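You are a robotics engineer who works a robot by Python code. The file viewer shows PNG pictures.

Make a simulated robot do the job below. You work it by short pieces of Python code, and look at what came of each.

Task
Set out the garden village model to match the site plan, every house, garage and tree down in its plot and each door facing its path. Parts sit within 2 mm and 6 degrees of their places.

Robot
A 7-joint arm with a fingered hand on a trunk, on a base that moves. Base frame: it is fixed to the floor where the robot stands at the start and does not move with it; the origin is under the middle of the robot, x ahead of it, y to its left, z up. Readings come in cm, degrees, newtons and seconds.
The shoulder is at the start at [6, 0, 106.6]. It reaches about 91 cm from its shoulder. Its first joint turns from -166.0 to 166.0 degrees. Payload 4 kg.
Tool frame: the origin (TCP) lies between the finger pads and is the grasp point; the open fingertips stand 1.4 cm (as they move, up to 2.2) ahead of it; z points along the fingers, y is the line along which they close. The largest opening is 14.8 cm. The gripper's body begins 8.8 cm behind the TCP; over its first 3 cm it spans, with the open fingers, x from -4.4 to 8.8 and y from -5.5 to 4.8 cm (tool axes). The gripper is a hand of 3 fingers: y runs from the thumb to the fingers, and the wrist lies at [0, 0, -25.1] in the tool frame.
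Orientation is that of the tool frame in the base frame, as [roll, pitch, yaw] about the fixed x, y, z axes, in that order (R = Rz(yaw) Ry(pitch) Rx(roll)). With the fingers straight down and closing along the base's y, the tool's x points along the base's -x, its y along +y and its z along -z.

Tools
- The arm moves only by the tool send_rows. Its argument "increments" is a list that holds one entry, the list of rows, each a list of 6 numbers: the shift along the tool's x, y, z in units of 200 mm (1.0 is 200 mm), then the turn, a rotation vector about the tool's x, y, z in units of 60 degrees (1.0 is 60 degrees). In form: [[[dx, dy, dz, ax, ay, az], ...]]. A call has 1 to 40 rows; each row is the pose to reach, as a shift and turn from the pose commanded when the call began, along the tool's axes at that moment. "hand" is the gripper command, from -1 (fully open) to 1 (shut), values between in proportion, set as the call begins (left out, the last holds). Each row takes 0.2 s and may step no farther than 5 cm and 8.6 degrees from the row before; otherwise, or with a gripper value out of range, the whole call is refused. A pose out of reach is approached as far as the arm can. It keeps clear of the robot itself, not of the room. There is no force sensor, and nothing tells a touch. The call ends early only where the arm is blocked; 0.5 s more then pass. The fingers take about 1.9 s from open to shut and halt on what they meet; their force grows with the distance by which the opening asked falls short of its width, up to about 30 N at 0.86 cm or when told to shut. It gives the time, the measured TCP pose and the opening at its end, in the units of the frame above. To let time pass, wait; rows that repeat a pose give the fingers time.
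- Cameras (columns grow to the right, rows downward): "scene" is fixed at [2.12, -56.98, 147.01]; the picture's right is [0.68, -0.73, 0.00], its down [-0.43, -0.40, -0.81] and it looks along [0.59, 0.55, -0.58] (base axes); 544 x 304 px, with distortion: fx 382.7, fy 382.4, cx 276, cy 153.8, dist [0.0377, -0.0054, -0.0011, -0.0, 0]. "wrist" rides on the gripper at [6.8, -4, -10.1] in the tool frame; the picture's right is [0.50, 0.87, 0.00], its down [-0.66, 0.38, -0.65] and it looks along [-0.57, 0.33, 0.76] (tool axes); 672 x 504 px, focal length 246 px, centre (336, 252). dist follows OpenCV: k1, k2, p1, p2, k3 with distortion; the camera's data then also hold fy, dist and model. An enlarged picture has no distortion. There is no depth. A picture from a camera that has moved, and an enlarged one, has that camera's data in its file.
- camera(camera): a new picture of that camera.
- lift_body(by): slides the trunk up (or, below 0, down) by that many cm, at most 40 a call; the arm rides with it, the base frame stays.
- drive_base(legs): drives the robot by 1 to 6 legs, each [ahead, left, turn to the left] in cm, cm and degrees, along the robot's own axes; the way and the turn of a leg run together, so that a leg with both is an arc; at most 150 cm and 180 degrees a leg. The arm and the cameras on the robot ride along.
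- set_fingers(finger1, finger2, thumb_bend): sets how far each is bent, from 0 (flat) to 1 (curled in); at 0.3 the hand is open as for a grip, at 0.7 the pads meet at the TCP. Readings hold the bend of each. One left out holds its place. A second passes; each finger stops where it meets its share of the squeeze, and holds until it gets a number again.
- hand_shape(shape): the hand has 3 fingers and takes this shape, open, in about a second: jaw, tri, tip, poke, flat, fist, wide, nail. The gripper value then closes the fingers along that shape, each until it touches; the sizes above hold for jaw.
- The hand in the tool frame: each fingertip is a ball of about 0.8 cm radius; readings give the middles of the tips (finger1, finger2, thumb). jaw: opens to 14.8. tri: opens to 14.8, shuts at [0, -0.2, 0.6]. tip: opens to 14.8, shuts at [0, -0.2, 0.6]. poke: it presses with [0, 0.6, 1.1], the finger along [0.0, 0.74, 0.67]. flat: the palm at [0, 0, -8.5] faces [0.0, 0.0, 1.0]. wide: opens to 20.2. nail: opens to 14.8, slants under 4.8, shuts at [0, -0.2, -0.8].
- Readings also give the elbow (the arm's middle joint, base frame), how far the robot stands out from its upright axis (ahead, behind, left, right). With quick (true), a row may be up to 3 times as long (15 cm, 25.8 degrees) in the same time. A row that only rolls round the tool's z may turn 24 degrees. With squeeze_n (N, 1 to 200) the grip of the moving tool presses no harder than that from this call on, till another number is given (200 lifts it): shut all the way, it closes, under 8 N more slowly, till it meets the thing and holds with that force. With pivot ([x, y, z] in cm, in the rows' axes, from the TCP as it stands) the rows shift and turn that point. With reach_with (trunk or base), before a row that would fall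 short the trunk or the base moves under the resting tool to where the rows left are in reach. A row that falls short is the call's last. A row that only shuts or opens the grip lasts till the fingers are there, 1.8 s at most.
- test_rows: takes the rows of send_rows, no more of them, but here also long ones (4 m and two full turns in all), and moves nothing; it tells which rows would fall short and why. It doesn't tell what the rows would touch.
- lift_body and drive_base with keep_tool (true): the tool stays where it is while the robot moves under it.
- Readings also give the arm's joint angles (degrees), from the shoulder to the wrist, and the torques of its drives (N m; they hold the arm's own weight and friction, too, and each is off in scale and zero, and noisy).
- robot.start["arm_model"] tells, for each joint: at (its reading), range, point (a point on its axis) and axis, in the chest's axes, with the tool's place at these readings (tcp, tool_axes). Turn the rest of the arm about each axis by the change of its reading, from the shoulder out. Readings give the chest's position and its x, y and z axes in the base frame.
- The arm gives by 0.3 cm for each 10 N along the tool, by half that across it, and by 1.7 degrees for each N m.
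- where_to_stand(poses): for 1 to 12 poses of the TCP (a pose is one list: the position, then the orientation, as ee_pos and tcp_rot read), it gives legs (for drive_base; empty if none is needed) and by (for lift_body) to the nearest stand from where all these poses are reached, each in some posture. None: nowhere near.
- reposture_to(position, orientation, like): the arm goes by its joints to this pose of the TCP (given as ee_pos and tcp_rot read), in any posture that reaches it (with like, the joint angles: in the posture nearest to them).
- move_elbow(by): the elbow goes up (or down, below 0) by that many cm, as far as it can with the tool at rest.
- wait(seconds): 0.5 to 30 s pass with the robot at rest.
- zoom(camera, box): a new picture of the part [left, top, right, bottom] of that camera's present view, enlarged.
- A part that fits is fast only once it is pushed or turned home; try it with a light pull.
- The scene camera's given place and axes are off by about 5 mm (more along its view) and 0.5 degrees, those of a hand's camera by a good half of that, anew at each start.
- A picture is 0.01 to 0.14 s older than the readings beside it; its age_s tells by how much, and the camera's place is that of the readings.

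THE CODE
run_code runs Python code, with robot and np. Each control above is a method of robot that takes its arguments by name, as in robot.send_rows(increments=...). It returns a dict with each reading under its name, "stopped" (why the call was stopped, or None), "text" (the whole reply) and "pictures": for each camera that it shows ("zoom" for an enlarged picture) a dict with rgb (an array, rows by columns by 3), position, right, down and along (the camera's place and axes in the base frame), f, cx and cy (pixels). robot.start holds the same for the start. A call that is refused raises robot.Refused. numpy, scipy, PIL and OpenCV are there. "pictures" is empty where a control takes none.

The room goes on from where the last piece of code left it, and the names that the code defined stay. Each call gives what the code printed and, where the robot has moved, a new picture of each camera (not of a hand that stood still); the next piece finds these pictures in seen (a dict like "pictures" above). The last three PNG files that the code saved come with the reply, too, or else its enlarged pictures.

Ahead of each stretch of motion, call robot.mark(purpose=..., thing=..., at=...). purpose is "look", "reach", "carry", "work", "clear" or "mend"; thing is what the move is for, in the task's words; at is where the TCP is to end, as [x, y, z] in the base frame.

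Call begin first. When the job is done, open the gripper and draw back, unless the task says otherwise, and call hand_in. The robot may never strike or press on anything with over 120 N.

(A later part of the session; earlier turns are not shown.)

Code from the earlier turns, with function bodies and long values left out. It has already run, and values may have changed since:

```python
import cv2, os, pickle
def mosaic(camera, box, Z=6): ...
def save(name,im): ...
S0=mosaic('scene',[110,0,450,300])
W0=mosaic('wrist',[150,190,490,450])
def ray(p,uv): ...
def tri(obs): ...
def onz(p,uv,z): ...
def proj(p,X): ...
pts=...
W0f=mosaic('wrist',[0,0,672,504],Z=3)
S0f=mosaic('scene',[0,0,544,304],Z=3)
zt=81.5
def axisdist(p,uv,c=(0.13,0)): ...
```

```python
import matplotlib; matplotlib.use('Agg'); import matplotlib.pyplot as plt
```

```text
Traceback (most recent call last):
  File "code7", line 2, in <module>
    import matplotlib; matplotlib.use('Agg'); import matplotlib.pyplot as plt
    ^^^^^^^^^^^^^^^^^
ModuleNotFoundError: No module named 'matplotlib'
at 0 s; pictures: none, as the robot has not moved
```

```python
from scipy.optimize import least_squares
ringW=[(1524,368),(1545,285),(1600,205),(1660,150),(1740,100),(1830,60),(1900,50)]
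ringS=[(262,745),(290,775),(299,810),(287,850),(262,885)]
def f(x):
    return [np.linalg.norm(onz(p,uv,x[2])[:2]-x[:2])-x[3] for p,l in((W0f,ringW),(S0f,ringS)) for uv in l]
s=least_squares(f,[6,0,90,9]); print(s.x,s.fun)
silW=[(1332,440),(1334,500),(1345,545),(1370,590),(1400,620),(1440,648),(1480,662),(1345,345),(1365,280),(1420,150),(1490,20),(1730,630),(1820,590)]
silS=[(436,790),(432,755),(420,720),(390,680),(330,647),(250,640),(190,645),(434,840),(425,890)]
zs=np.arange(60,96,2.5)
for c in ((0,0),(3,0),(6,0)):
    print(c); print(zs)
    for p,l in((W0f,silW),(S0f,silS)):
        for uv in l:
            print(uv,np.array([np.linalg.norm(onz(p,uv,z)[:2]-c) for z in zs]).round(1))
```

```text
[ 6.43 -3.32 92.48  6.7 ] [ 0.27  0.44  0.27  0.02 -0.23 -0.11  0.08  0.28 -0.32 -0.33 -0.26 -0.12]
(0, 0)
[60.  62.5 65.  67.5 70.  72.5 75.  77.5 80.  82.5 85.  87.5 90.  92.5 95. ]
(1332, 440) [20.  19.6 19.2 18.9 18.8 18.7 18.7 18.8 19.  19.3 19.7 20.1 20.7 21.3 21.9]
(1334, 500) [24.6 23.8 23.1 22.5 22.  21.5 21.2 20.9 20.8 20.8 20.9 21.  21.3 21.7 22.2]
(1345, 545) [28.6 27.5 26.5 25.6 24.7 24.  23.3 22.8 22.3 22.  21.8 21.7 21.8 22.  22.3]
(1370, 590) [33.1 31.7 30.4 29.1 27.9 26.8 25.7 24.8 24.  23.3 22.8 22.4 22.1 22.1 22.2]
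(1400, 620) [36.9 35.2 33.5 32.  30.5 29.  27.7 26.4 25.3 24.3 23.5 22.8 22.3 22.  21.9]
(1440, 648) [41.2 39.2 37.2 35.3 33.5 31.7 30.  28.4 26.9 25.6 24.3 23.3 22.5 21.8 21.5]
(1480, 662) [44.3 42.1 39.9 37.7 35.6 33.6 31.6 29.8 28.  26.3 24.8 23.5 22.4 21.5 20.9]
(1345, 345) [13.8 13.9 14.  14.3 14.7 15.1 15.6 16.1 16.8 17.4 18.2 18.9 19.7 20.6 21.4]
(1365, 280) [10.1 10.6 11.1 11.7 12.3 13.1 13.8 14.6 15.5 16.3 17.2 18.2 19.1 20.  21. ]
(1420, 150) [ 5.1  6.2  7.2  8.3  9.4 10.5 11.6 12.6 13.7 14.8 15.9 17.  18.  19.1 20.2]
(1490, 20) [ 6.5  6.9  7.6  8.3  9.2 10.1 11.  12.  13.1 14.1 15.2 16.3 17.3 18.4 19.6]
(1730, 630) [54.4 51.3 48.3 45.2 42.2 39.2 36.2 33.3 30.4 27.7 25.  22.4 20.1 18.  16.3]
(1820, 590) [56.  52.8 49.5 46.3 43.1 39.9 36.8 33.6 30.5 27.5 24.5 21.7 19.  16.6 14.5]
(436, 790) [32.1 30.5 28.9 27.4 25.9 24.7 23.5 22.5 21.7 21.2 20.8 20.7 20.8 21.1 21.7]
(432, 755) [35.9 34.  32.2 30.5 28.8 27.3 25.8 24.5 23.4 22.5 21.8 21.3 21.1 21.1 21.4]
(420, 720) [40.  37.9 35.8 33.8 31.9 30.1 28.3 26.7 25.2 23.9 22.8 22.  21.4 21.  21. ]
(390, 680) [45.3 42.9 40.5 38.2 35.9 33.7 31.6 29.6 27.6 25.8 24.2 22.8 21.7 20.8 20.2]
(330, 647) [50.9 48.2 45.5 42.8 40.1 37.5 35.  32.5 30.  27.7 25.5 23.5 21.7 20.1 18.9]
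(250, 640) [54.3 51.3 48.4 45.4 42.5 39.6 36.7 33.8 31.  28.3 25.7 23.1 20.8 18.6 16.7]
(190, 645) [56.  52.9 49.8 46.7 43.6 40.5 37.5 34.5 31.5 28.5 25.7 22.8 20.1 17.6 15.3]
(434, 840) [27.2 25.8 24.5 23.3 22.3 21.4 20.7 20.1 19.8 19.7 19.8 20.1 20.6 21.3 22.2]
(425, 890) [22.7 21.6 20.6 19.8 19.1 18.6 18.3 18.2 18.3 18.6 19.1 19.8 20.6 21.6 22.7]
(3, 0)
[60.  62.5 65.  67.5 70.  72.5 75.  77.5 80.  82.5 85.  87.5 90.  92.5 95. ]
(1332, 440) [17.1 16.6 16.2 15.9 15.8 15.7 15.8 15.9 16.2 16.6 17.  17.6 18.2 18.9 19.7]
(1334, 500) [21.8 21.  20.2 19.6 19.  18.5 18.2 18.  17.8 17.9 18.  18.3 18.7 19.2 19.7]
(1345, 545) [25.9 24.8 23.7 22.7 21.8 21.  20.3 19.8 19.3 19.  18.8 18.8 19.  19.3 19.7]
(1370, 590) [30.7 29.2 27.8 26.4 25.2 24.  22.9 21.9 21.  20.3 19.8 19.4 19.2 19.2 19.4]
(1400, 620) [34.6 32.8 31.1 29.5 27.9 26.4 25.  23.6 22.4 21.4 20.5 19.8 19.3 19.  19. ]
(1440, 648) [39.1 37.1 35.1 33.1 31.2 29.3 27.5 25.8 24.2 22.8 21.5 20.4 19.5 18.8 18.5]
(1480, 662) [42.5 40.2 37.9 35.7 33.5 31.4 29.3 27.4 25.5 23.7 22.1 20.7 19.5 18.5 17.9]
(1345, 345) [10.8 10.9 11.1 11.4 11.8 12.3 12.9 13.6 14.3 15.1 15.9 16.8 17.7 18.6 19.5]
(1365, 280) [ 7.2  7.7  8.3  9.   9.8 10.6 11.5 12.4 13.4 14.3 15.3 16.3 17.3 18.3 19.3]
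(1420, 150) [ 4.2  5.2  6.2  7.2  8.3  9.3 10.4 11.4 12.5 13.6 14.7 15.7 16.8 17.9 19. ]
(1490, 20) [ 8.5  8.6  8.8  9.3  9.8 10.5 11.2 12.  12.8 13.8 14.7 15.7 16.7 17.7 18.7]
(1730, 630) [53.8 50.7 47.5 44.4 41.3 38.3 35.2 32.2 29.2 26.3 23.5 20.7 18.1 15.7 13.7]
(1820, 590) [55.8 52.5 49.2 45.9 42.7 39.4 36.2 33.  29.8 26.6 23.5 20.5 17.6 14.8 12.3]
(436, 790) [29.6 27.9 26.2 24.6 23.1 21.8 20.6 19.5 18.7 18.2 17.9 17.9 18.1 18.6 19.4]
(432, 755) [33.5 31.5 29.6 27.8 26.1 24.5 22.9 21.6 20.4 19.5 18.8 18.3 18.2 18.4 18.9]
(420, 720) [37.7 35.5 33.4 31.3 29.3 27.4 25.6 23.9 22.3 21.  19.8 19.  18.4 18.1 18.2]
(390, 680) [43.2 40.8 38.3 36.  33.6 31.3 29.1 27.  24.9 23.1 21.4 19.9 18.7 17.8 17.3]
(330, 647) [49.2 46.4 43.7 40.9 38.2 35.5 32.9 30.3 27.7 25.3 23.  20.8 18.9 17.2 15.9]
(250, 640) [53.  50.  47.  44.  41.  38.  35.1 32.1 29.3 26.4 23.6 21.  18.4 16.  14. ]
(190, 645) [55.  51.8 48.7 45.6 42.5 39.3 36.2 33.2 30.1 27.  24.  21.1 18.2 15.4 12.9]
(434, 840) [24.5 23.1 21.7 20.4 19.3 18.4 17.7 17.1 16.9 16.8 17.1 17.5 18.2 19.1 20.2]
(425, 890) [19.9 18.7 17.7 16.8 16.1 15.6 15.3 15.3 15.5 16.  16.7 17.5 18.6 19.7 21. ]
(6, 0)
[60.  62.5 65.  67.5 70.  72.5 75.  77.5 80.  82.5 85.  87.5 90.  92.5 95. ]
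(1332, 440) [14.2 13.7 13.3 13.  12.8 12.7 12.8 13.1 13.4 13.9 14.5 15.2 15.9 16.8 17.7]
(1334, 500) [19.1 18.2 17.4 16.7 16.  15.5 15.2 15.  14.9 15.  15.2 15.6 16.1 16.7 17.5]
(1345, 545) [23.3 22.1 21.  19.9 19.  18.1 17.4 16.8 16.3 16.  15.9 16.  16.2 16.6 17.2]
(1370, 590) [28.3 26.8 25.3 23.9 22.5 21.2 20.1 19.  18.1 17.3 16.8 16.4 16.3 16.4 16.7]
(1400, 620) [32.4 30.6 28.8 27.1 25.4 23.8 22.3 20.9 19.6 18.5 17.5 16.8 16.3 16.1 16.1]
(1440, 648) [37.2 35.1 33.  31.  29.  27.  25.1 23.3 21.6 20.  18.6 17.4 16.5 15.8 15.5]
(1480, 662) [40.8 38.5 36.1 33.8 31.6 29.4 27.2 25.1 23.1 21.2 19.4 17.9 16.6 15.5 14.9]
(1345, 345) [ 7.8  7.9  8.2  8.6  9.1  9.7 10.4 11.2 12.1 13.  13.9 14.9 15.9 16.9 17.9]
(1365, 280) [ 4.3  5.   5.8  6.7  7.6  8.6  9.6 10.6 11.7 12.7 13.7 14.8 15.8 16.9 18. ]
(1420, 150) [ 5.2  5.8  6.5  7.3  8.1  9.  10.  11.  12.  13.  14.  15.  16.  17.1 18.1]
(1490, 20) [10.9 10.8 10.8 11.  11.2 11.6 12.1 12.7 13.3 14.  14.8 15.7 16.5 17.4 18.4]
(1730, 630) [53.3 50.1 47.  43.8 40.7 37.6 34.5 31.4 28.3 25.2 22.2 19.3 16.5 13.8 11.4]
(1820, 590) [55.7 52.4 49.1 45.8 42.5 39.2 35.9 32.6 29.3 26.1 22.9 19.7 16.5 13.5 10.6]
(436, 790) [27.2 25.3 23.6 21.9 20.3 18.9 17.6 16.6 15.7 15.2 15.  15.1 15.6 16.3 17.3]
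(432, 755) [31.2 29.1 27.2 25.3 23.4 21.7 20.1 18.7 17.5 16.5 15.8 15.4 15.4 15.8 16.5]
(420, 720) [35.5 33.3 31.1 28.9 26.9 24.8 22.9 21.1 19.5 18.  16.9 16.  15.4 15.3 15.6]
(390, 680) [41.3 38.8 36.3 33.8 31.4 29.  26.7 24.5 22.3 20.3 18.5 17.  15.7 14.8 14.4]
(330, 647) [47.6 44.8 42.  39.2 36.4 33.6 30.9 28.2 25.6 23.  20.6 18.3 16.1 14.3 12.9]
(250, 640) [51.9 48.8 45.7 42.7 39.7 36.6 33.6 30.6 27.7 24.7 21.8 19.  16.3 13.7 11.3]
(190, 645) [54.1 51.  47.8 44.7 41.5 38.3 35.2 32.1 28.9 25.8 22.7 19.6 16.6 13.6 10.8]
(434, 840) [22.  20.4 18.9 17.6 16.4 15.4 14.7 14.2 14.  14.1 14.5 15.1 16.1 17.2 18.5]
(425, 890) [17.2 15.9 14.8 13.8 13.1 12.6 12.4 12.5 12.9 13.6 14.5 15.6 16.9 18.2 19.7]
at 0 s; pictures: none, as the robot has not moved
```

```python
def crop(p,box,k=3,name=None,grid=None,draw=None):
    x0,y0,x1,y1=[int(v) for v in box]
    M=np.array([[k,0,-x0*k],[0,k,-y0*k]],float)
    im=cv2.warpAffine(p['rgb'],M,(int((x1-x0)*k),int((y1-y0)*k)),flags=cv2.INTER_CUBIC)
    if draw: draw(im,lambda uv:(np.asarray(uv,float)-[x0,y0])*k)
    if grid:
        for x in range((x0//grid+1)*grid,x1,grid):
            cv2.line(im,(int((x-x0)*k),0),(int((x-x0)*k),8),(255,255,0),1); cv2.putText(im,str(x),(int((x-x0)*k)-14,20),0,0.4,(255,255,0),1)
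        for y in range((y0//grid+1)*grid,y1,grid):
            cv2.line(im,(0,int((y-y0)*k)),(8,int((y-y0)*k)),(255,255,0),1); cv2.putText(im,str(y),(10,int((y-y0)*k)+4),0,0.4,(255,255,0),1)
    if name: save(name,im)
    return im
def bright(im,g=0.6): return (255*(im/255.)**g).astype(np.uint8)
save('c1.png',bright(crop(S0,[860,900,1300,1260],3,grid=50),0.8))
save('c2.png',bright(crop(S0,[1060,1040,1540,1540],2.5,grid=50)))
save('c3.png',bright(crop(S0,[1490,1200,1920,1690],2.5,grid=50)))
```

```text
at 0 s; pictures: c1.png, c2.png, c3.png
```

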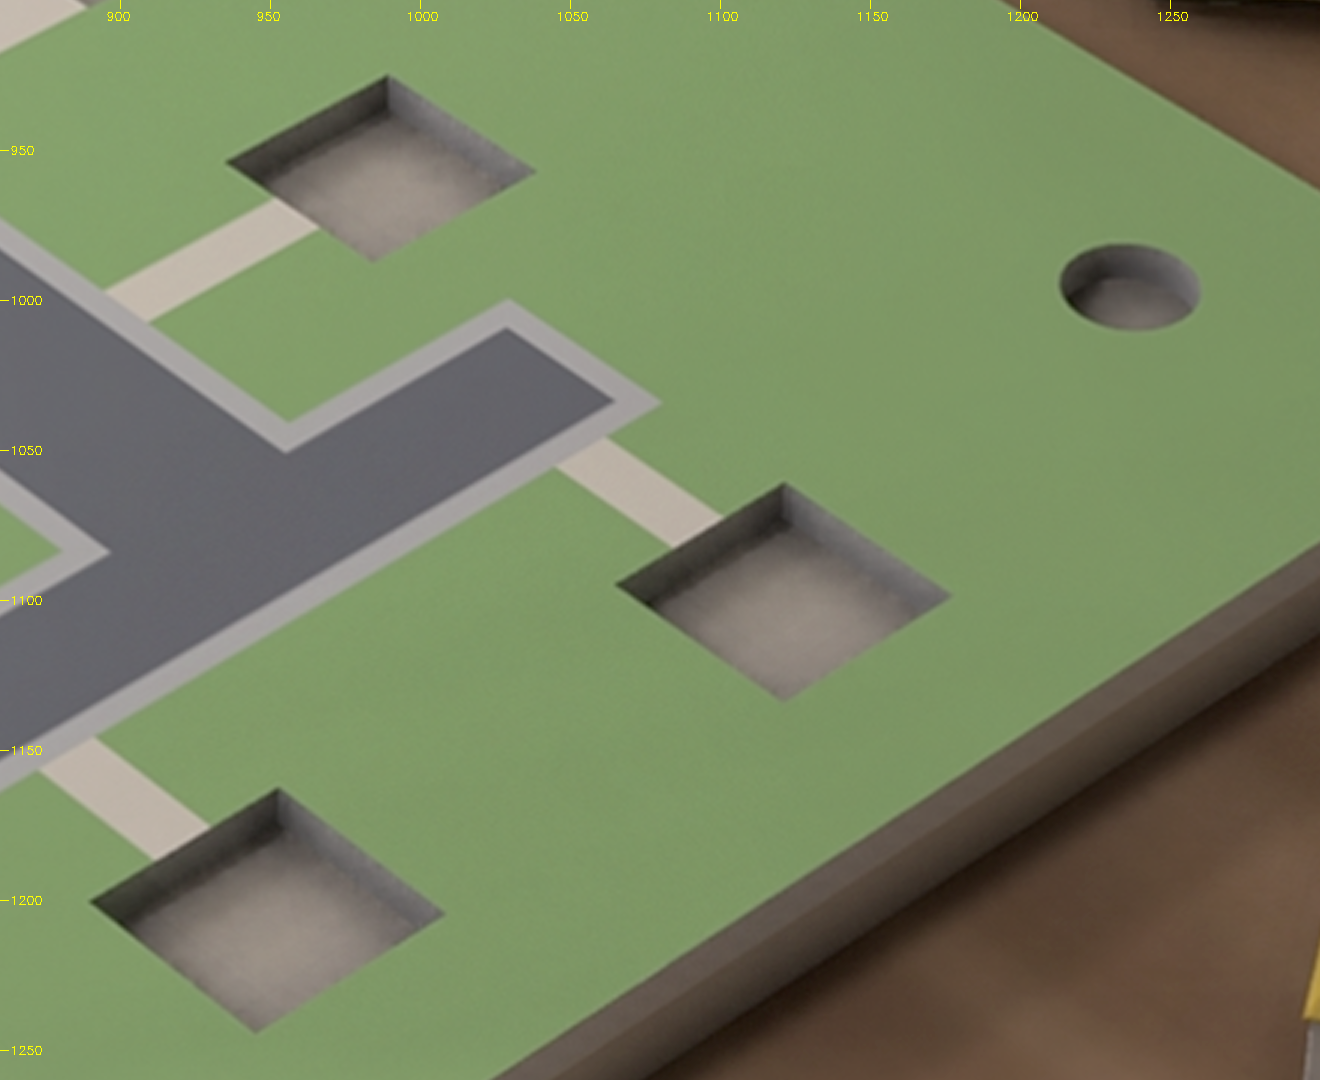

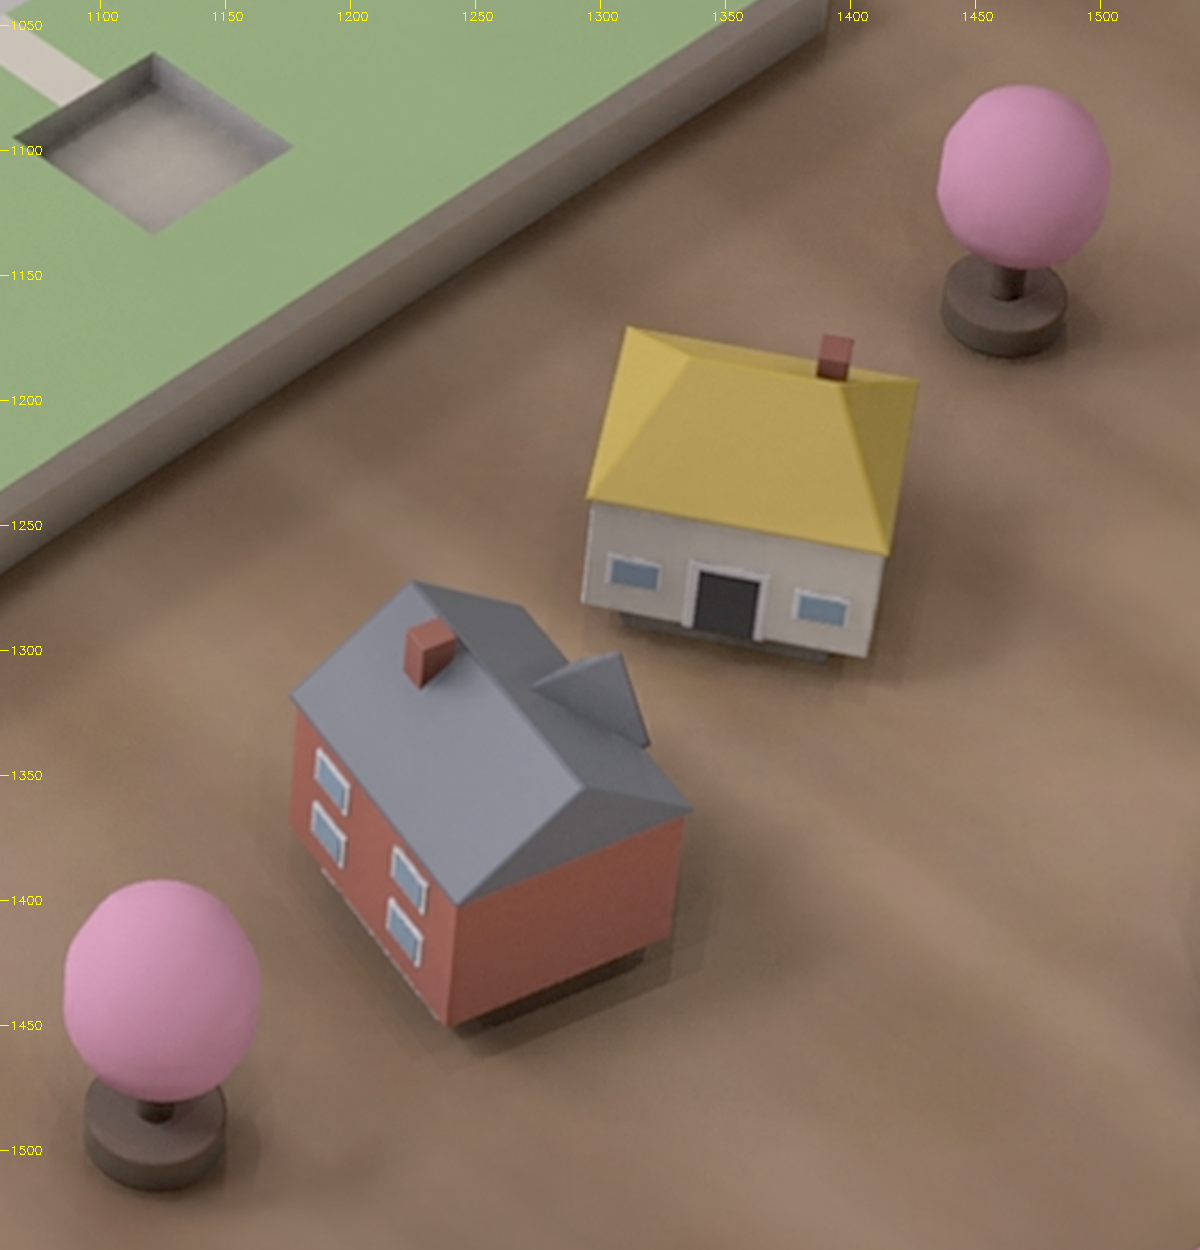

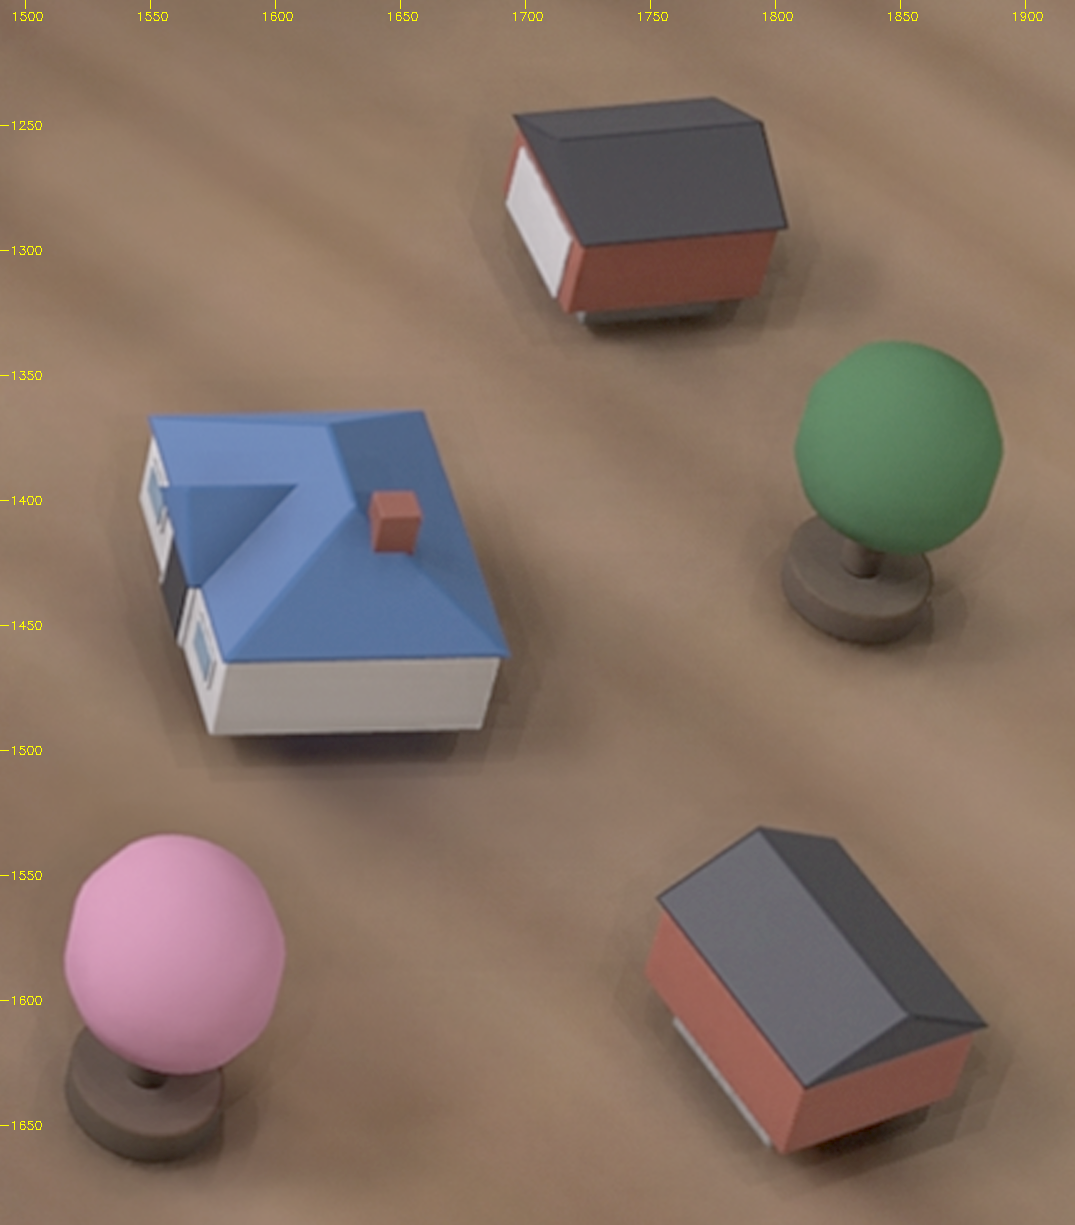

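```python
def rectify(p,z,xr,yr,s=20):
    # picture: up = +x, left = +y
    H=int((xr[1]-xr[0])*s); W=int((yr[1]-yr[0])*s)
    xs=xr[1]-np.arange(H)/s; ys=yr[1]-np.arange(W)/s
    X=np.stack(np.broadcast_arrays(xs[:,None],ys[None,:],z),-1).astype(float)
    uv=proj(p,X).astype(np.float32)
    dep=(X-p['position'])@np.array(p['along']); uv[dep<=0]=-100
    return cv2.remap(p['rgb'],uv[...,0],uv[...,1],cv2.INTER_LINEAR)
def gridlines(im,xr,yr,s,step=5):
    im=im.copy()
    for x in range(int(np.ceil(xr[0]/step))*step,int(xr[1])+1,step):
        r=int((xr[1]-x)*s); cv2.line(im,(0,r),(12,r),(255,255,0),1); cv2.putText(im,str(x),(14,r+4),0,0.45,(255,255,0),1)
        for y in range(int(np.ceil(yr[0]/step))*step,int(yr[1])+1,step):
            cv2.drawMarker(im,(int((yr[1]-y)*s),r),(255,255,0),cv2.MARKER_CROSS,5,1)
    for y in range(int(np.ceil(yr[0]/step))*step,int(yr[1])+1,step):
        c=int((yr[1]-y)*s); cv2.putText(im,str(y),(c-8,14),0,0.45,(255,255,0),1)
    return im
xr,yr=(30,85),(-20,55)
a=gridlines(rectify(S0,83.5,xr,yr,16),xr,yr,16); b=gridlines(rectify(W0,83.5,xr,yr,16),xr,yr,16)
save('r1.png',a); save('r2.png',b)
```

```text
at 0 s; pictures: r1.png, r2.png
```

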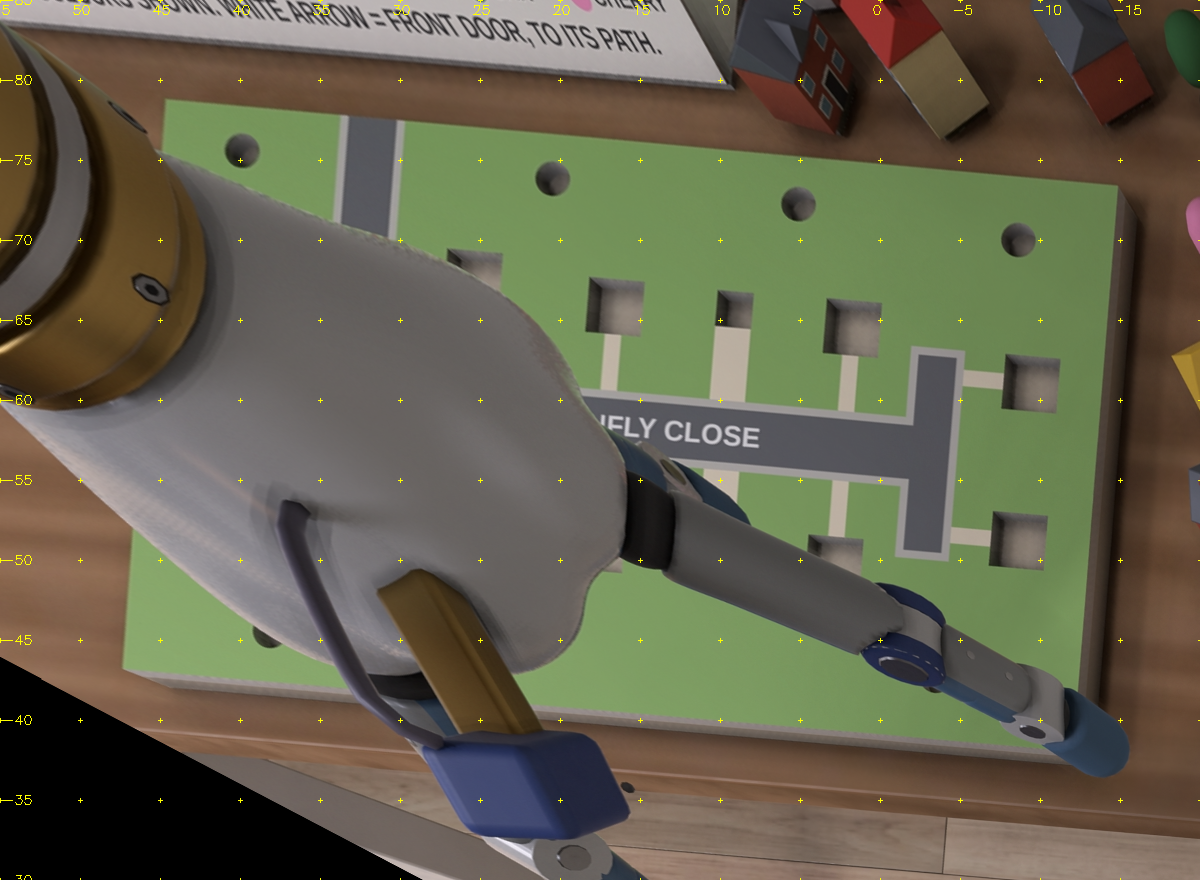

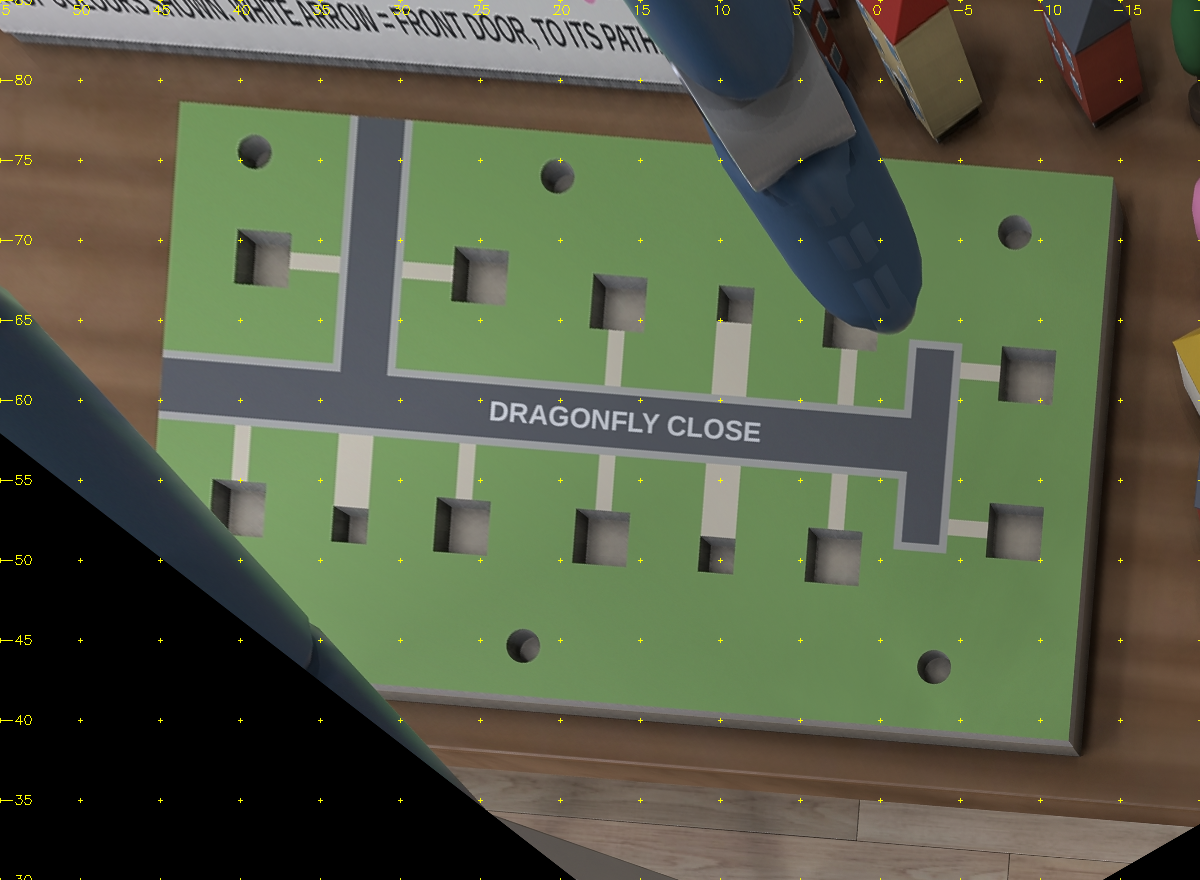

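```python
save('c1.png',bright(crop(S0,[1070,610,1490,930],3,grid=50)))
save('c2.png',bright(crop(S0,[1400,740,1830,1200],3,grid=50)))
save('c3.png',bright(crop(W0,[380,600,1060,1110],2,grid=50)))
```

```text
at 0 s; pictures: c1.png, c2.png, c3.png
```

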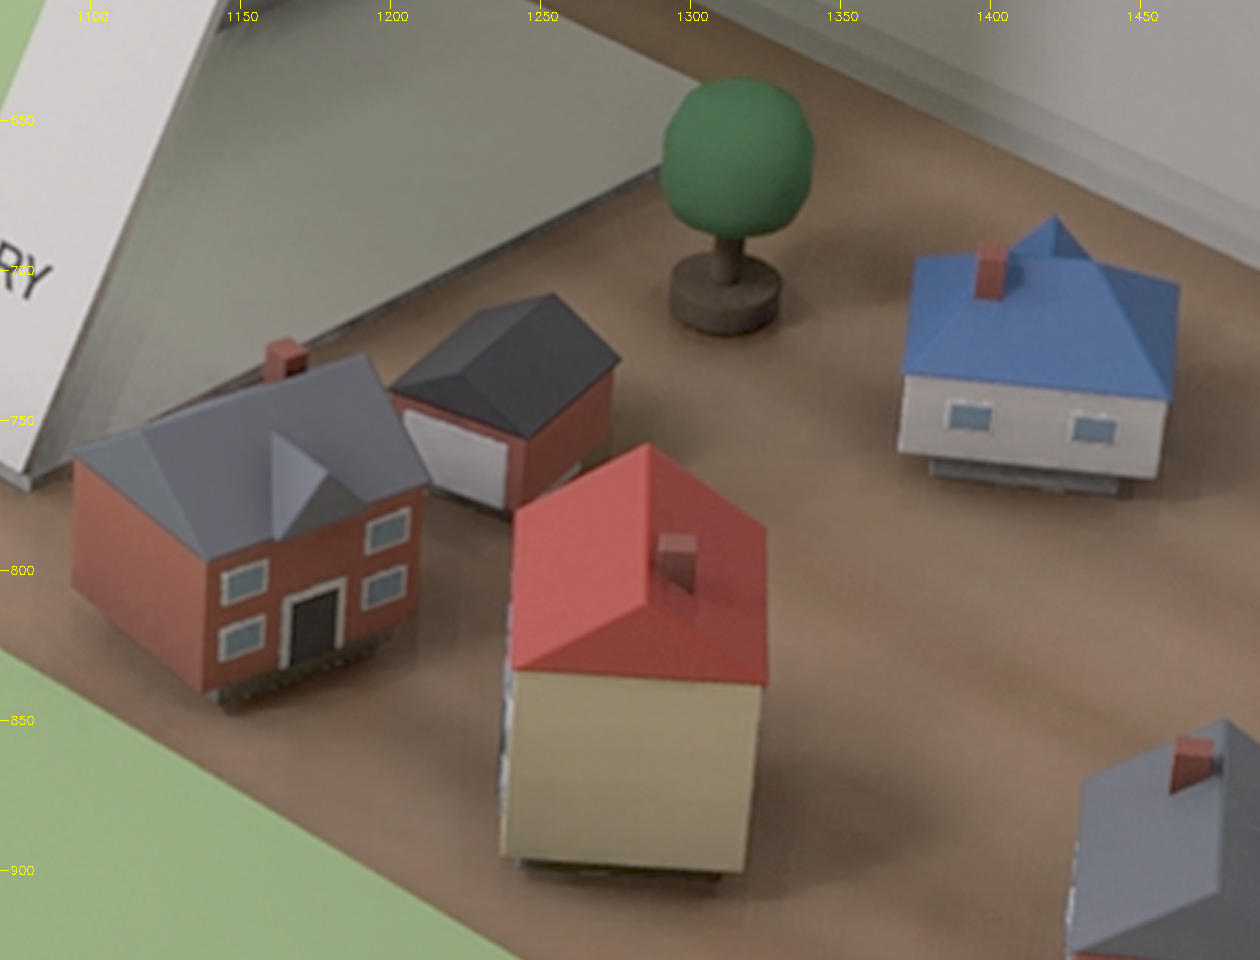

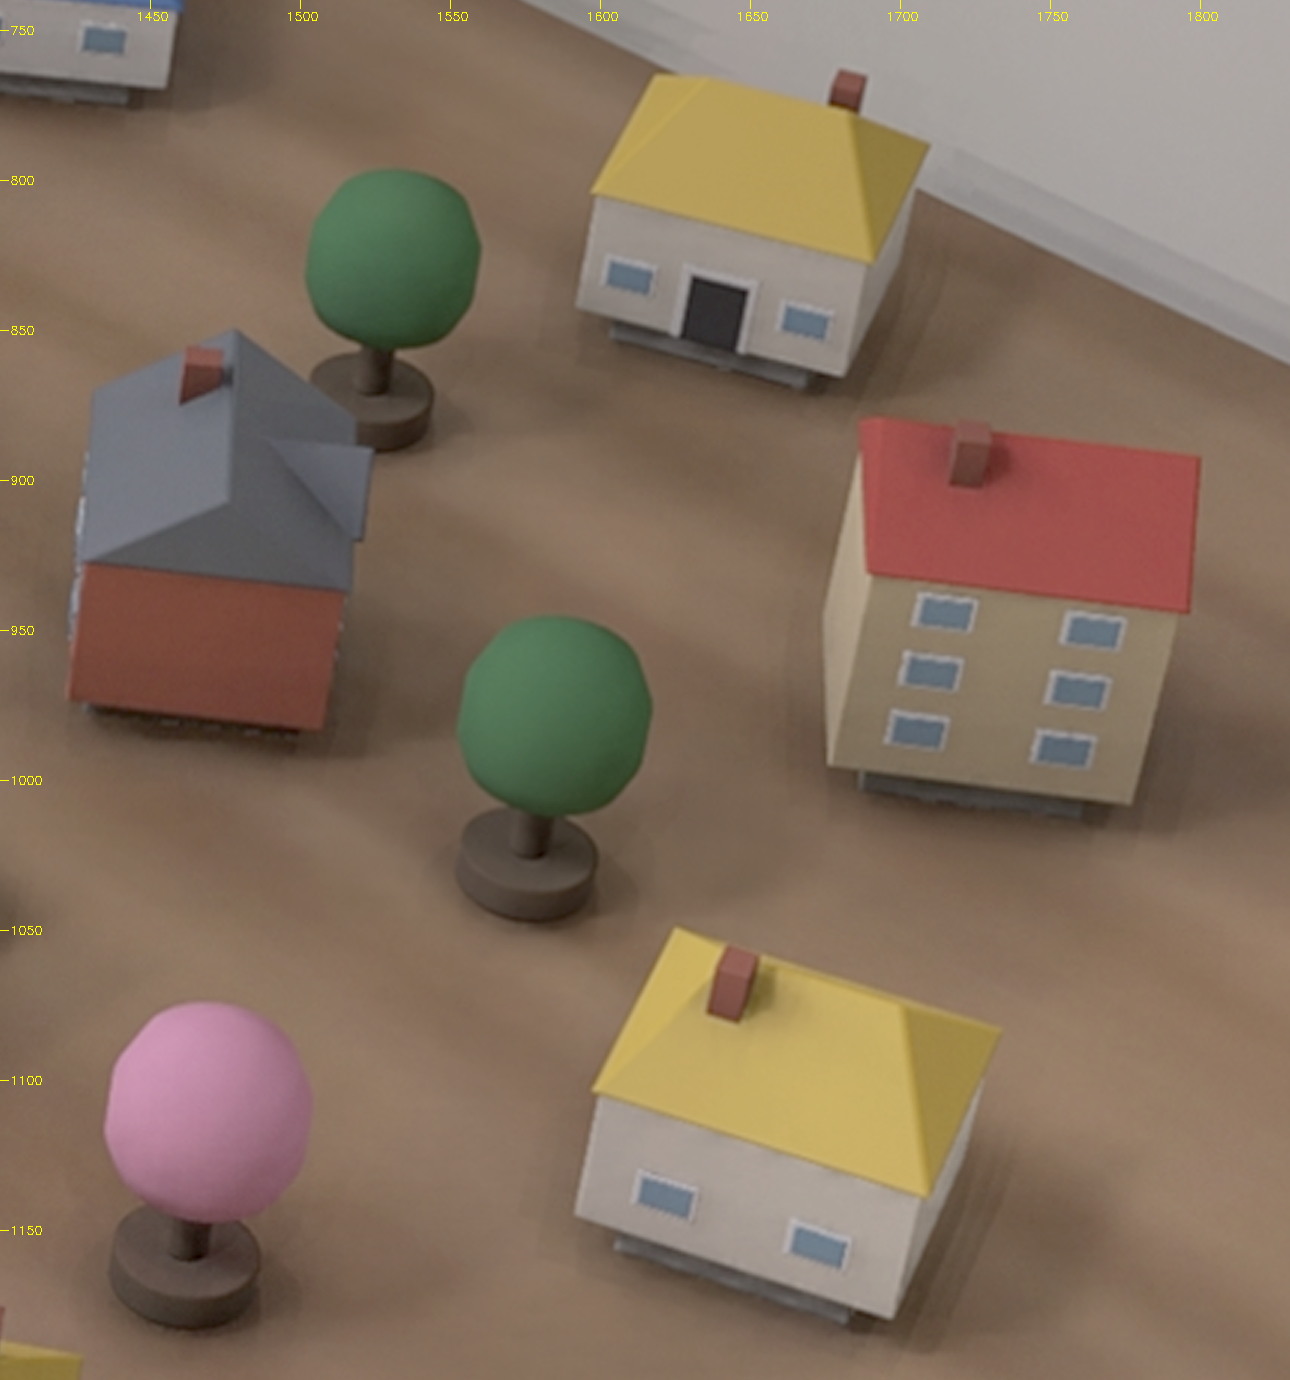

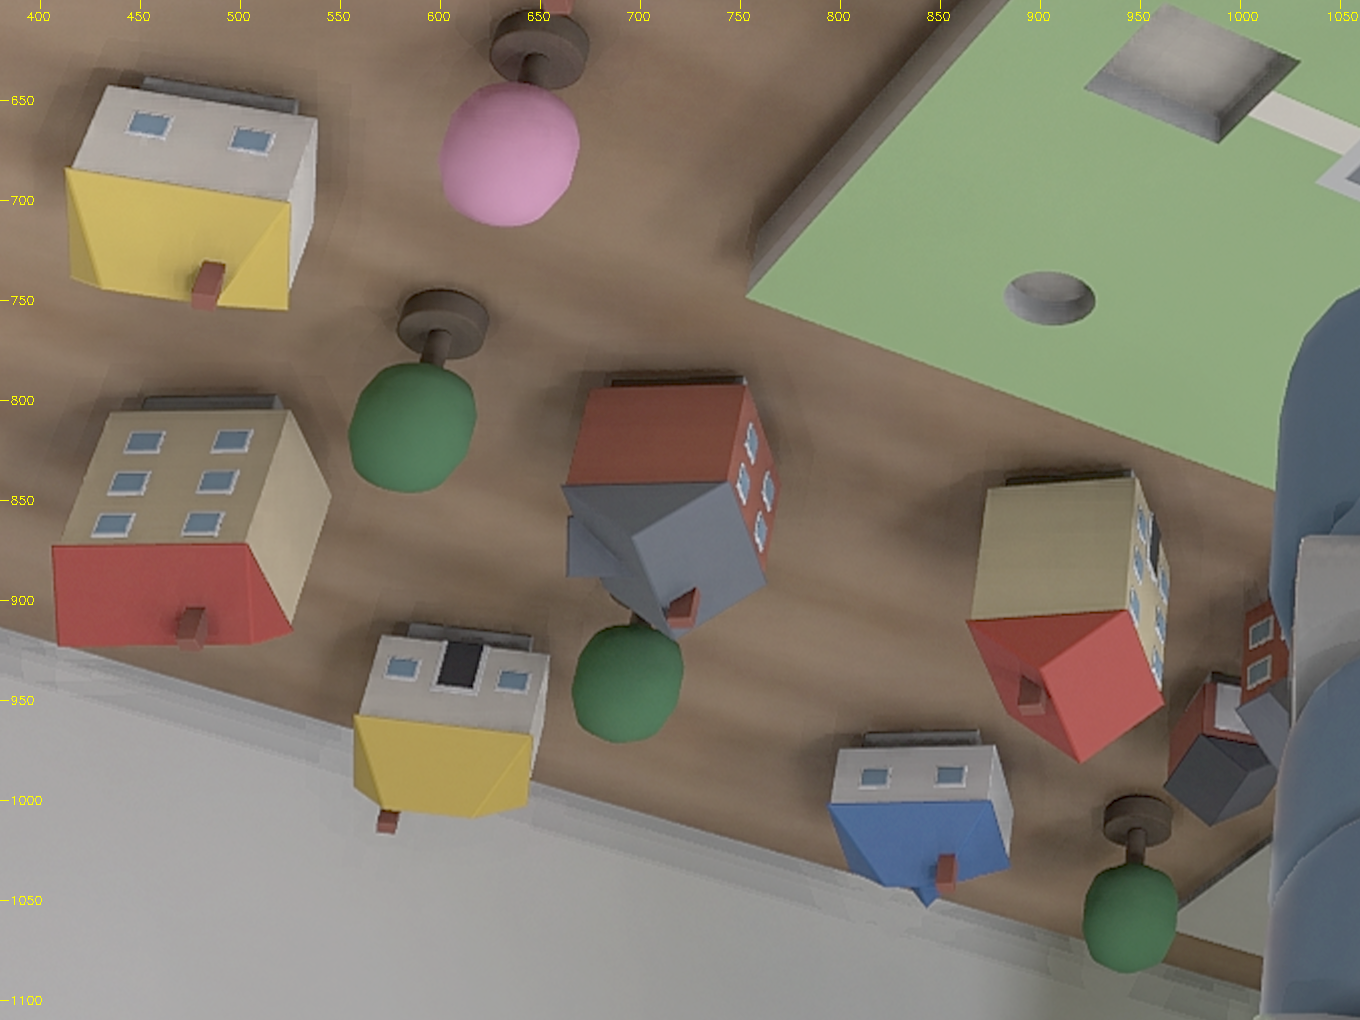

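```python
def Rz(a):
    a=np.radians(a);c,s=np.cos(a),np.sin(a);return np.array([[c,-s,0],[s,c,0],[0,0,1.]])
# dims: D/2 (x, door axis), W/2, wall top z, ridge z, ridge half length, overhang, plinth half, plinth h
dims0={'villa':[2.0,2.5,3.6,5.2,2.6,0.1,1.6,0.6],'cottage':[2.0,2.5,2.6,4.2,1.3,0.1,1.6,0.6],'bung':[2.0,2.4,2.2,3.6,0.8,0.1,1.6,0.6],'town':[2.0,2.4,4.8,6.4,2.5,0.1,1.6,0.6],'garage':[1.7,1.3,2.2,3.0,1.8,0.1,1.0,0.6]}
def keypt(t,d,k):
    a,b,h,hr,rl,o,ph,pz=d; kind,sx,sy=k
    if kind=='e': return [sx*(a+o),sy*(b+o),h]
    if kind=='w': return [sx*a,sy*b,pz]
    if kind=='p': return [sx*ph,sy*ph,0]
    if kind=='r': return [sx*rl,sy*rl,hr]
def cl(org,k,l): return [(key,(org[0]+u/k,org[1]+v/k)) for key,(u,v) in l]
E=lambda a,b:('e',a,b); Wl=lambda a,b:('w',a,b); Pl=lambda a,b:('p',a,b); Rd=lambda a,b:('r',a,b)
oA,oB,oC,oD=(1060,1040),(1490,1200),(1070,610),(1400,740)
clicks={
'V1':('villa',cl(oA,2.5,[(E(-1,1),(290,696)),(E(-1,-1),(456,906)),(E(1,-1),(693,810)),(E(1,1),(523,605)),(Rd(0,1),(413,580)),(Rd(0,-1),(583,787)),(Wl(-1,1),(290,826)),(Wl(-1,-1),(447,1026)),(Wl(1,-1),(669,936))])),
'C1':('cottage',cl(oA,2.5,[(E(1,1),(889,554)),(E(1,-1),(587,497)),(E(-1,1),(919,381)),(E(-1,-1),(626,326)),(Rd(0,1),(838,385)),(Rd(0,-1),(692,357)),(Wl(1,-1),(582,600)),(Wl(1,1),(866,657)),(Pl(1,-1),(620,624)),(Pl(1,1),(826,662))])),
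'B1':('bung',cl(oB,2.5,[(E(1,1),(225,661)),(E(-1,1),(510,656)),(E(-1,-1),(424,411)),(E(1,-1),(149,416)),(Rd(0,1),(355,508)),(Rd(0,-1),(329,424)),(Wl(1,1),(211,735)),(Wl(-1,1),(481,728)),(Wl(1,-1),(139,494))])),
'G1':('garage',cl(oB,2.5,[(E(1,1),(582,246)),(E(-1,1),(788,228)),(E(-1,-1),(714,98)),(E(1,-1),(513,115)),(Rd(1,0),(558,139)),(Rd(-1,0),(763,122)),(Wl(1,1),(568,313)),(Wl(-1,1),(758,295)),(Wl(1,-1),(505,198)),(Pl(1,1),(580,323)),(Pl(-1,1),(718,313))])),
'G2':('garage',cl(oB,2.5,[(E(1,1),(656,898)),(E(-1,1),(805,1089)),(E(-1,-1),(988,1026)),(E(1,-1),(835,839)),(Rd(1,0),(760,826)),(Rd(-1,0),(910,1016)),(Wl(1,1),(645,970)),(Wl(-1,1),(784,1154)),(Wl(-1,-1),(951,1095)),(Pl(1,1),(672,1022))])),
'V2':('villa',cl(oC,3,[(E(1,-1),(206,560)),(E(1,1),(428,485)),(E(-1,-1),(73,454)),(Rd(0,-1),(140,431)),(Rd(0,1),(365,354)),(Wl(1,-1),(202,692)),(Wl(-1,-1),(72,585)),(Wl(1,1),(417,617))])),
'G3':('garage',cl(oC,3,[(E(1,-1),(390,388)),(E(1,1),(527,439)),(E(-1,1),(621,359)),(Rd(1,0),(458,374)),(Rd(-1,0),(553,293)),(Wl(-1,1),(611,430))])),
'T1':('town',cl(oC,3,[(E(1,1),(510,667)),(E(-1,1),(769,684)),(E(-1,-1),(767,526)),(E(1,-1),(514,513)),(Rd(0,1),(646,605)),(Rd(0,-1),(648,442)),(Wl(1,1),(502,856)),(Wl(-1,1),(744,872))])),
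'B2':('bung',cl(oC,3,[(E(-1,1),(902,372)),(E(-1,-1),(1172,400)),(E(1,-1),(1180,284)),(E(1,1),(915,259)),(Wl(-1,1),(898,452)),(Wl(-1,-1),(1156,479)),(Pl(-1,1),(928,475)),(Pl(-1,-1),(1117,494))])),
'C2':('cottage',cl(oD,3,[(E(1,-1),(591,191)),(E(1,1),(871,262)),(E(-1,1),(930,145)),(E(-1,-1),(655,75)),(Rd(0,1),(848,111)),(Rd(0,-1),(707,77)),(Wl(1,-1),(577,307)),(Wl(1,1),(843,377)),(Pl(1,-1),(610,336)),(Pl(1,1),(806,388))])),
'V3':('villa',cl(oD,3,[(E(-1,-1),(79,562)),(E(1,-1),(350,592)),(E(1,1),(358,418)),(E(-1,1),(92,391)),(Rd(0,-1),(228,501)),(Rd(0,1),(235,328)),(Wl(-1,-1),(69,699)),(Wl(1,-1),(321,729))])),
'T2':('town',cl(oD,3,[(E(-1,1),(866,573)),(E(-1,-1),(1189,613)),(Rd(0,-1),(1200,458)),(Rd(0,1),(879,417)),(E(1,1),(859,422)),(Wl(-1,1),(828,765)),(Wl(-1,-1),(1130,804)),(Wl(1,1),(822,612)),(Pl(-1,1),(860,788)),(Pl(-1,-1),(1080,816))])),
'C3':('cottage',cl(oD,3,[(E(-1,1),(592,1091)),(E(-1,-1),(928,1196)),(E(1,-1),(1002,1030)),(E(1,1),(675,927)),(Rd(0,-1),(903,1006)),(Wl(-1,1),(575,1214)),(Wl(-1,-1),(892,1319)),(Pl(-1,1),(614,1249)),(Pl(-1,-1),(848,1326))])),
}
zt=81.3
names=list(clicks); types=list(dims0)
pose0={}
for n,(t,l) in clicks.items():
    A=np.array([keypt(t,dims0[t],k) for k,_ in l]); B=np.array([onz(S0,uv,zt+a[2]) for (k,uv),a in zip(l,A)])
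    a=A[:,0]+1j*A[:,1]; b=B[:,0]+1j*B[:,1]; r=np.angle(np.sum((b-b.mean())*np.conj(a-a.mean()))); c=b.mean()-a.mean()*np.exp(1j*r)
    pose0[n]=[c.real,c.imag,np.degrees(r)]
def f(x):
    res=[]; D={t:np.r_[x[i*7:i*7+7],0.6] for i,t in enumerate(types)}
    for j,n in enumerate(names):
        t,l=clicks[n]; q=x[35+3*j:38+3*j]
        X=np.array([keypt(t,D[t],k) for k,_ in l])@Rz(q[2]).T+[q[0],q[1],zt]
        res+=list((proj(S0,X)-np.array([uv for _,uv in l])).ravel())
    res+=list((x[:35]-x0[:35])*0.5)
    return res
x0=np.r_[np.concatenate([dims0[t][:7] for t in types]),np.concatenate([pose0[n] for n in names])]
s=least_squares(f,x0,loss='soft_l1'); print(np.std(s.fun),np.abs(s.fun).max())
for i,t in enumerate(types): dims0[t]=list(s.x[i*7:i*7+7])+[0.6]; print(t,np.array(dims0[t]))
for j,n in enumerate(names): pose0[n]=s.x[35+3*j:38+3*j]; print(n,pose0[n])
```

```text
0.46212287431821897 3.2044742919204054
villa [1.96 2.25 3.34 4.81 2.36 0.1  1.6  0.6 ]
cottage [1.96 2.27 2.97 4.41 1.18 0.1  1.67 0.6 ]
bung [1.98 2.29 2.26 3.67 0.81 0.08 1.69 0.6 ]
town [2.   2.28 4.34 5.78 2.39 0.09 1.65 0.6 ]
garage [1.57 1.35 2.14 3.01 1.66 0.1  1.11 0.6 ]
V1 [ 52.7  -23.04 -20.11]
C1 [  61.3   -21.72 -152.53]
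B1 [ 59.77 -34.4  134.49]
G1 [ 69.94 -34.17 139.82]
G2 [ 57.69 -43.24  62.87]
V2 [  81.21    5.65 -105.16]
G3 [  88.23    5.55 -172.22]
T1 [ 81.19  -2.61 126.87]
B2 [95.9  -0.67 31.75]
C2 [  96.75  -14.4  -164.49]
V3 [ 82.03 -13.22 -58.21]
T2 [ 88.58 -23.29  30.38]
C3 [ 76.27 -26.75  14.24]
at 0 s; pictures: none, as the robot has not moved
```

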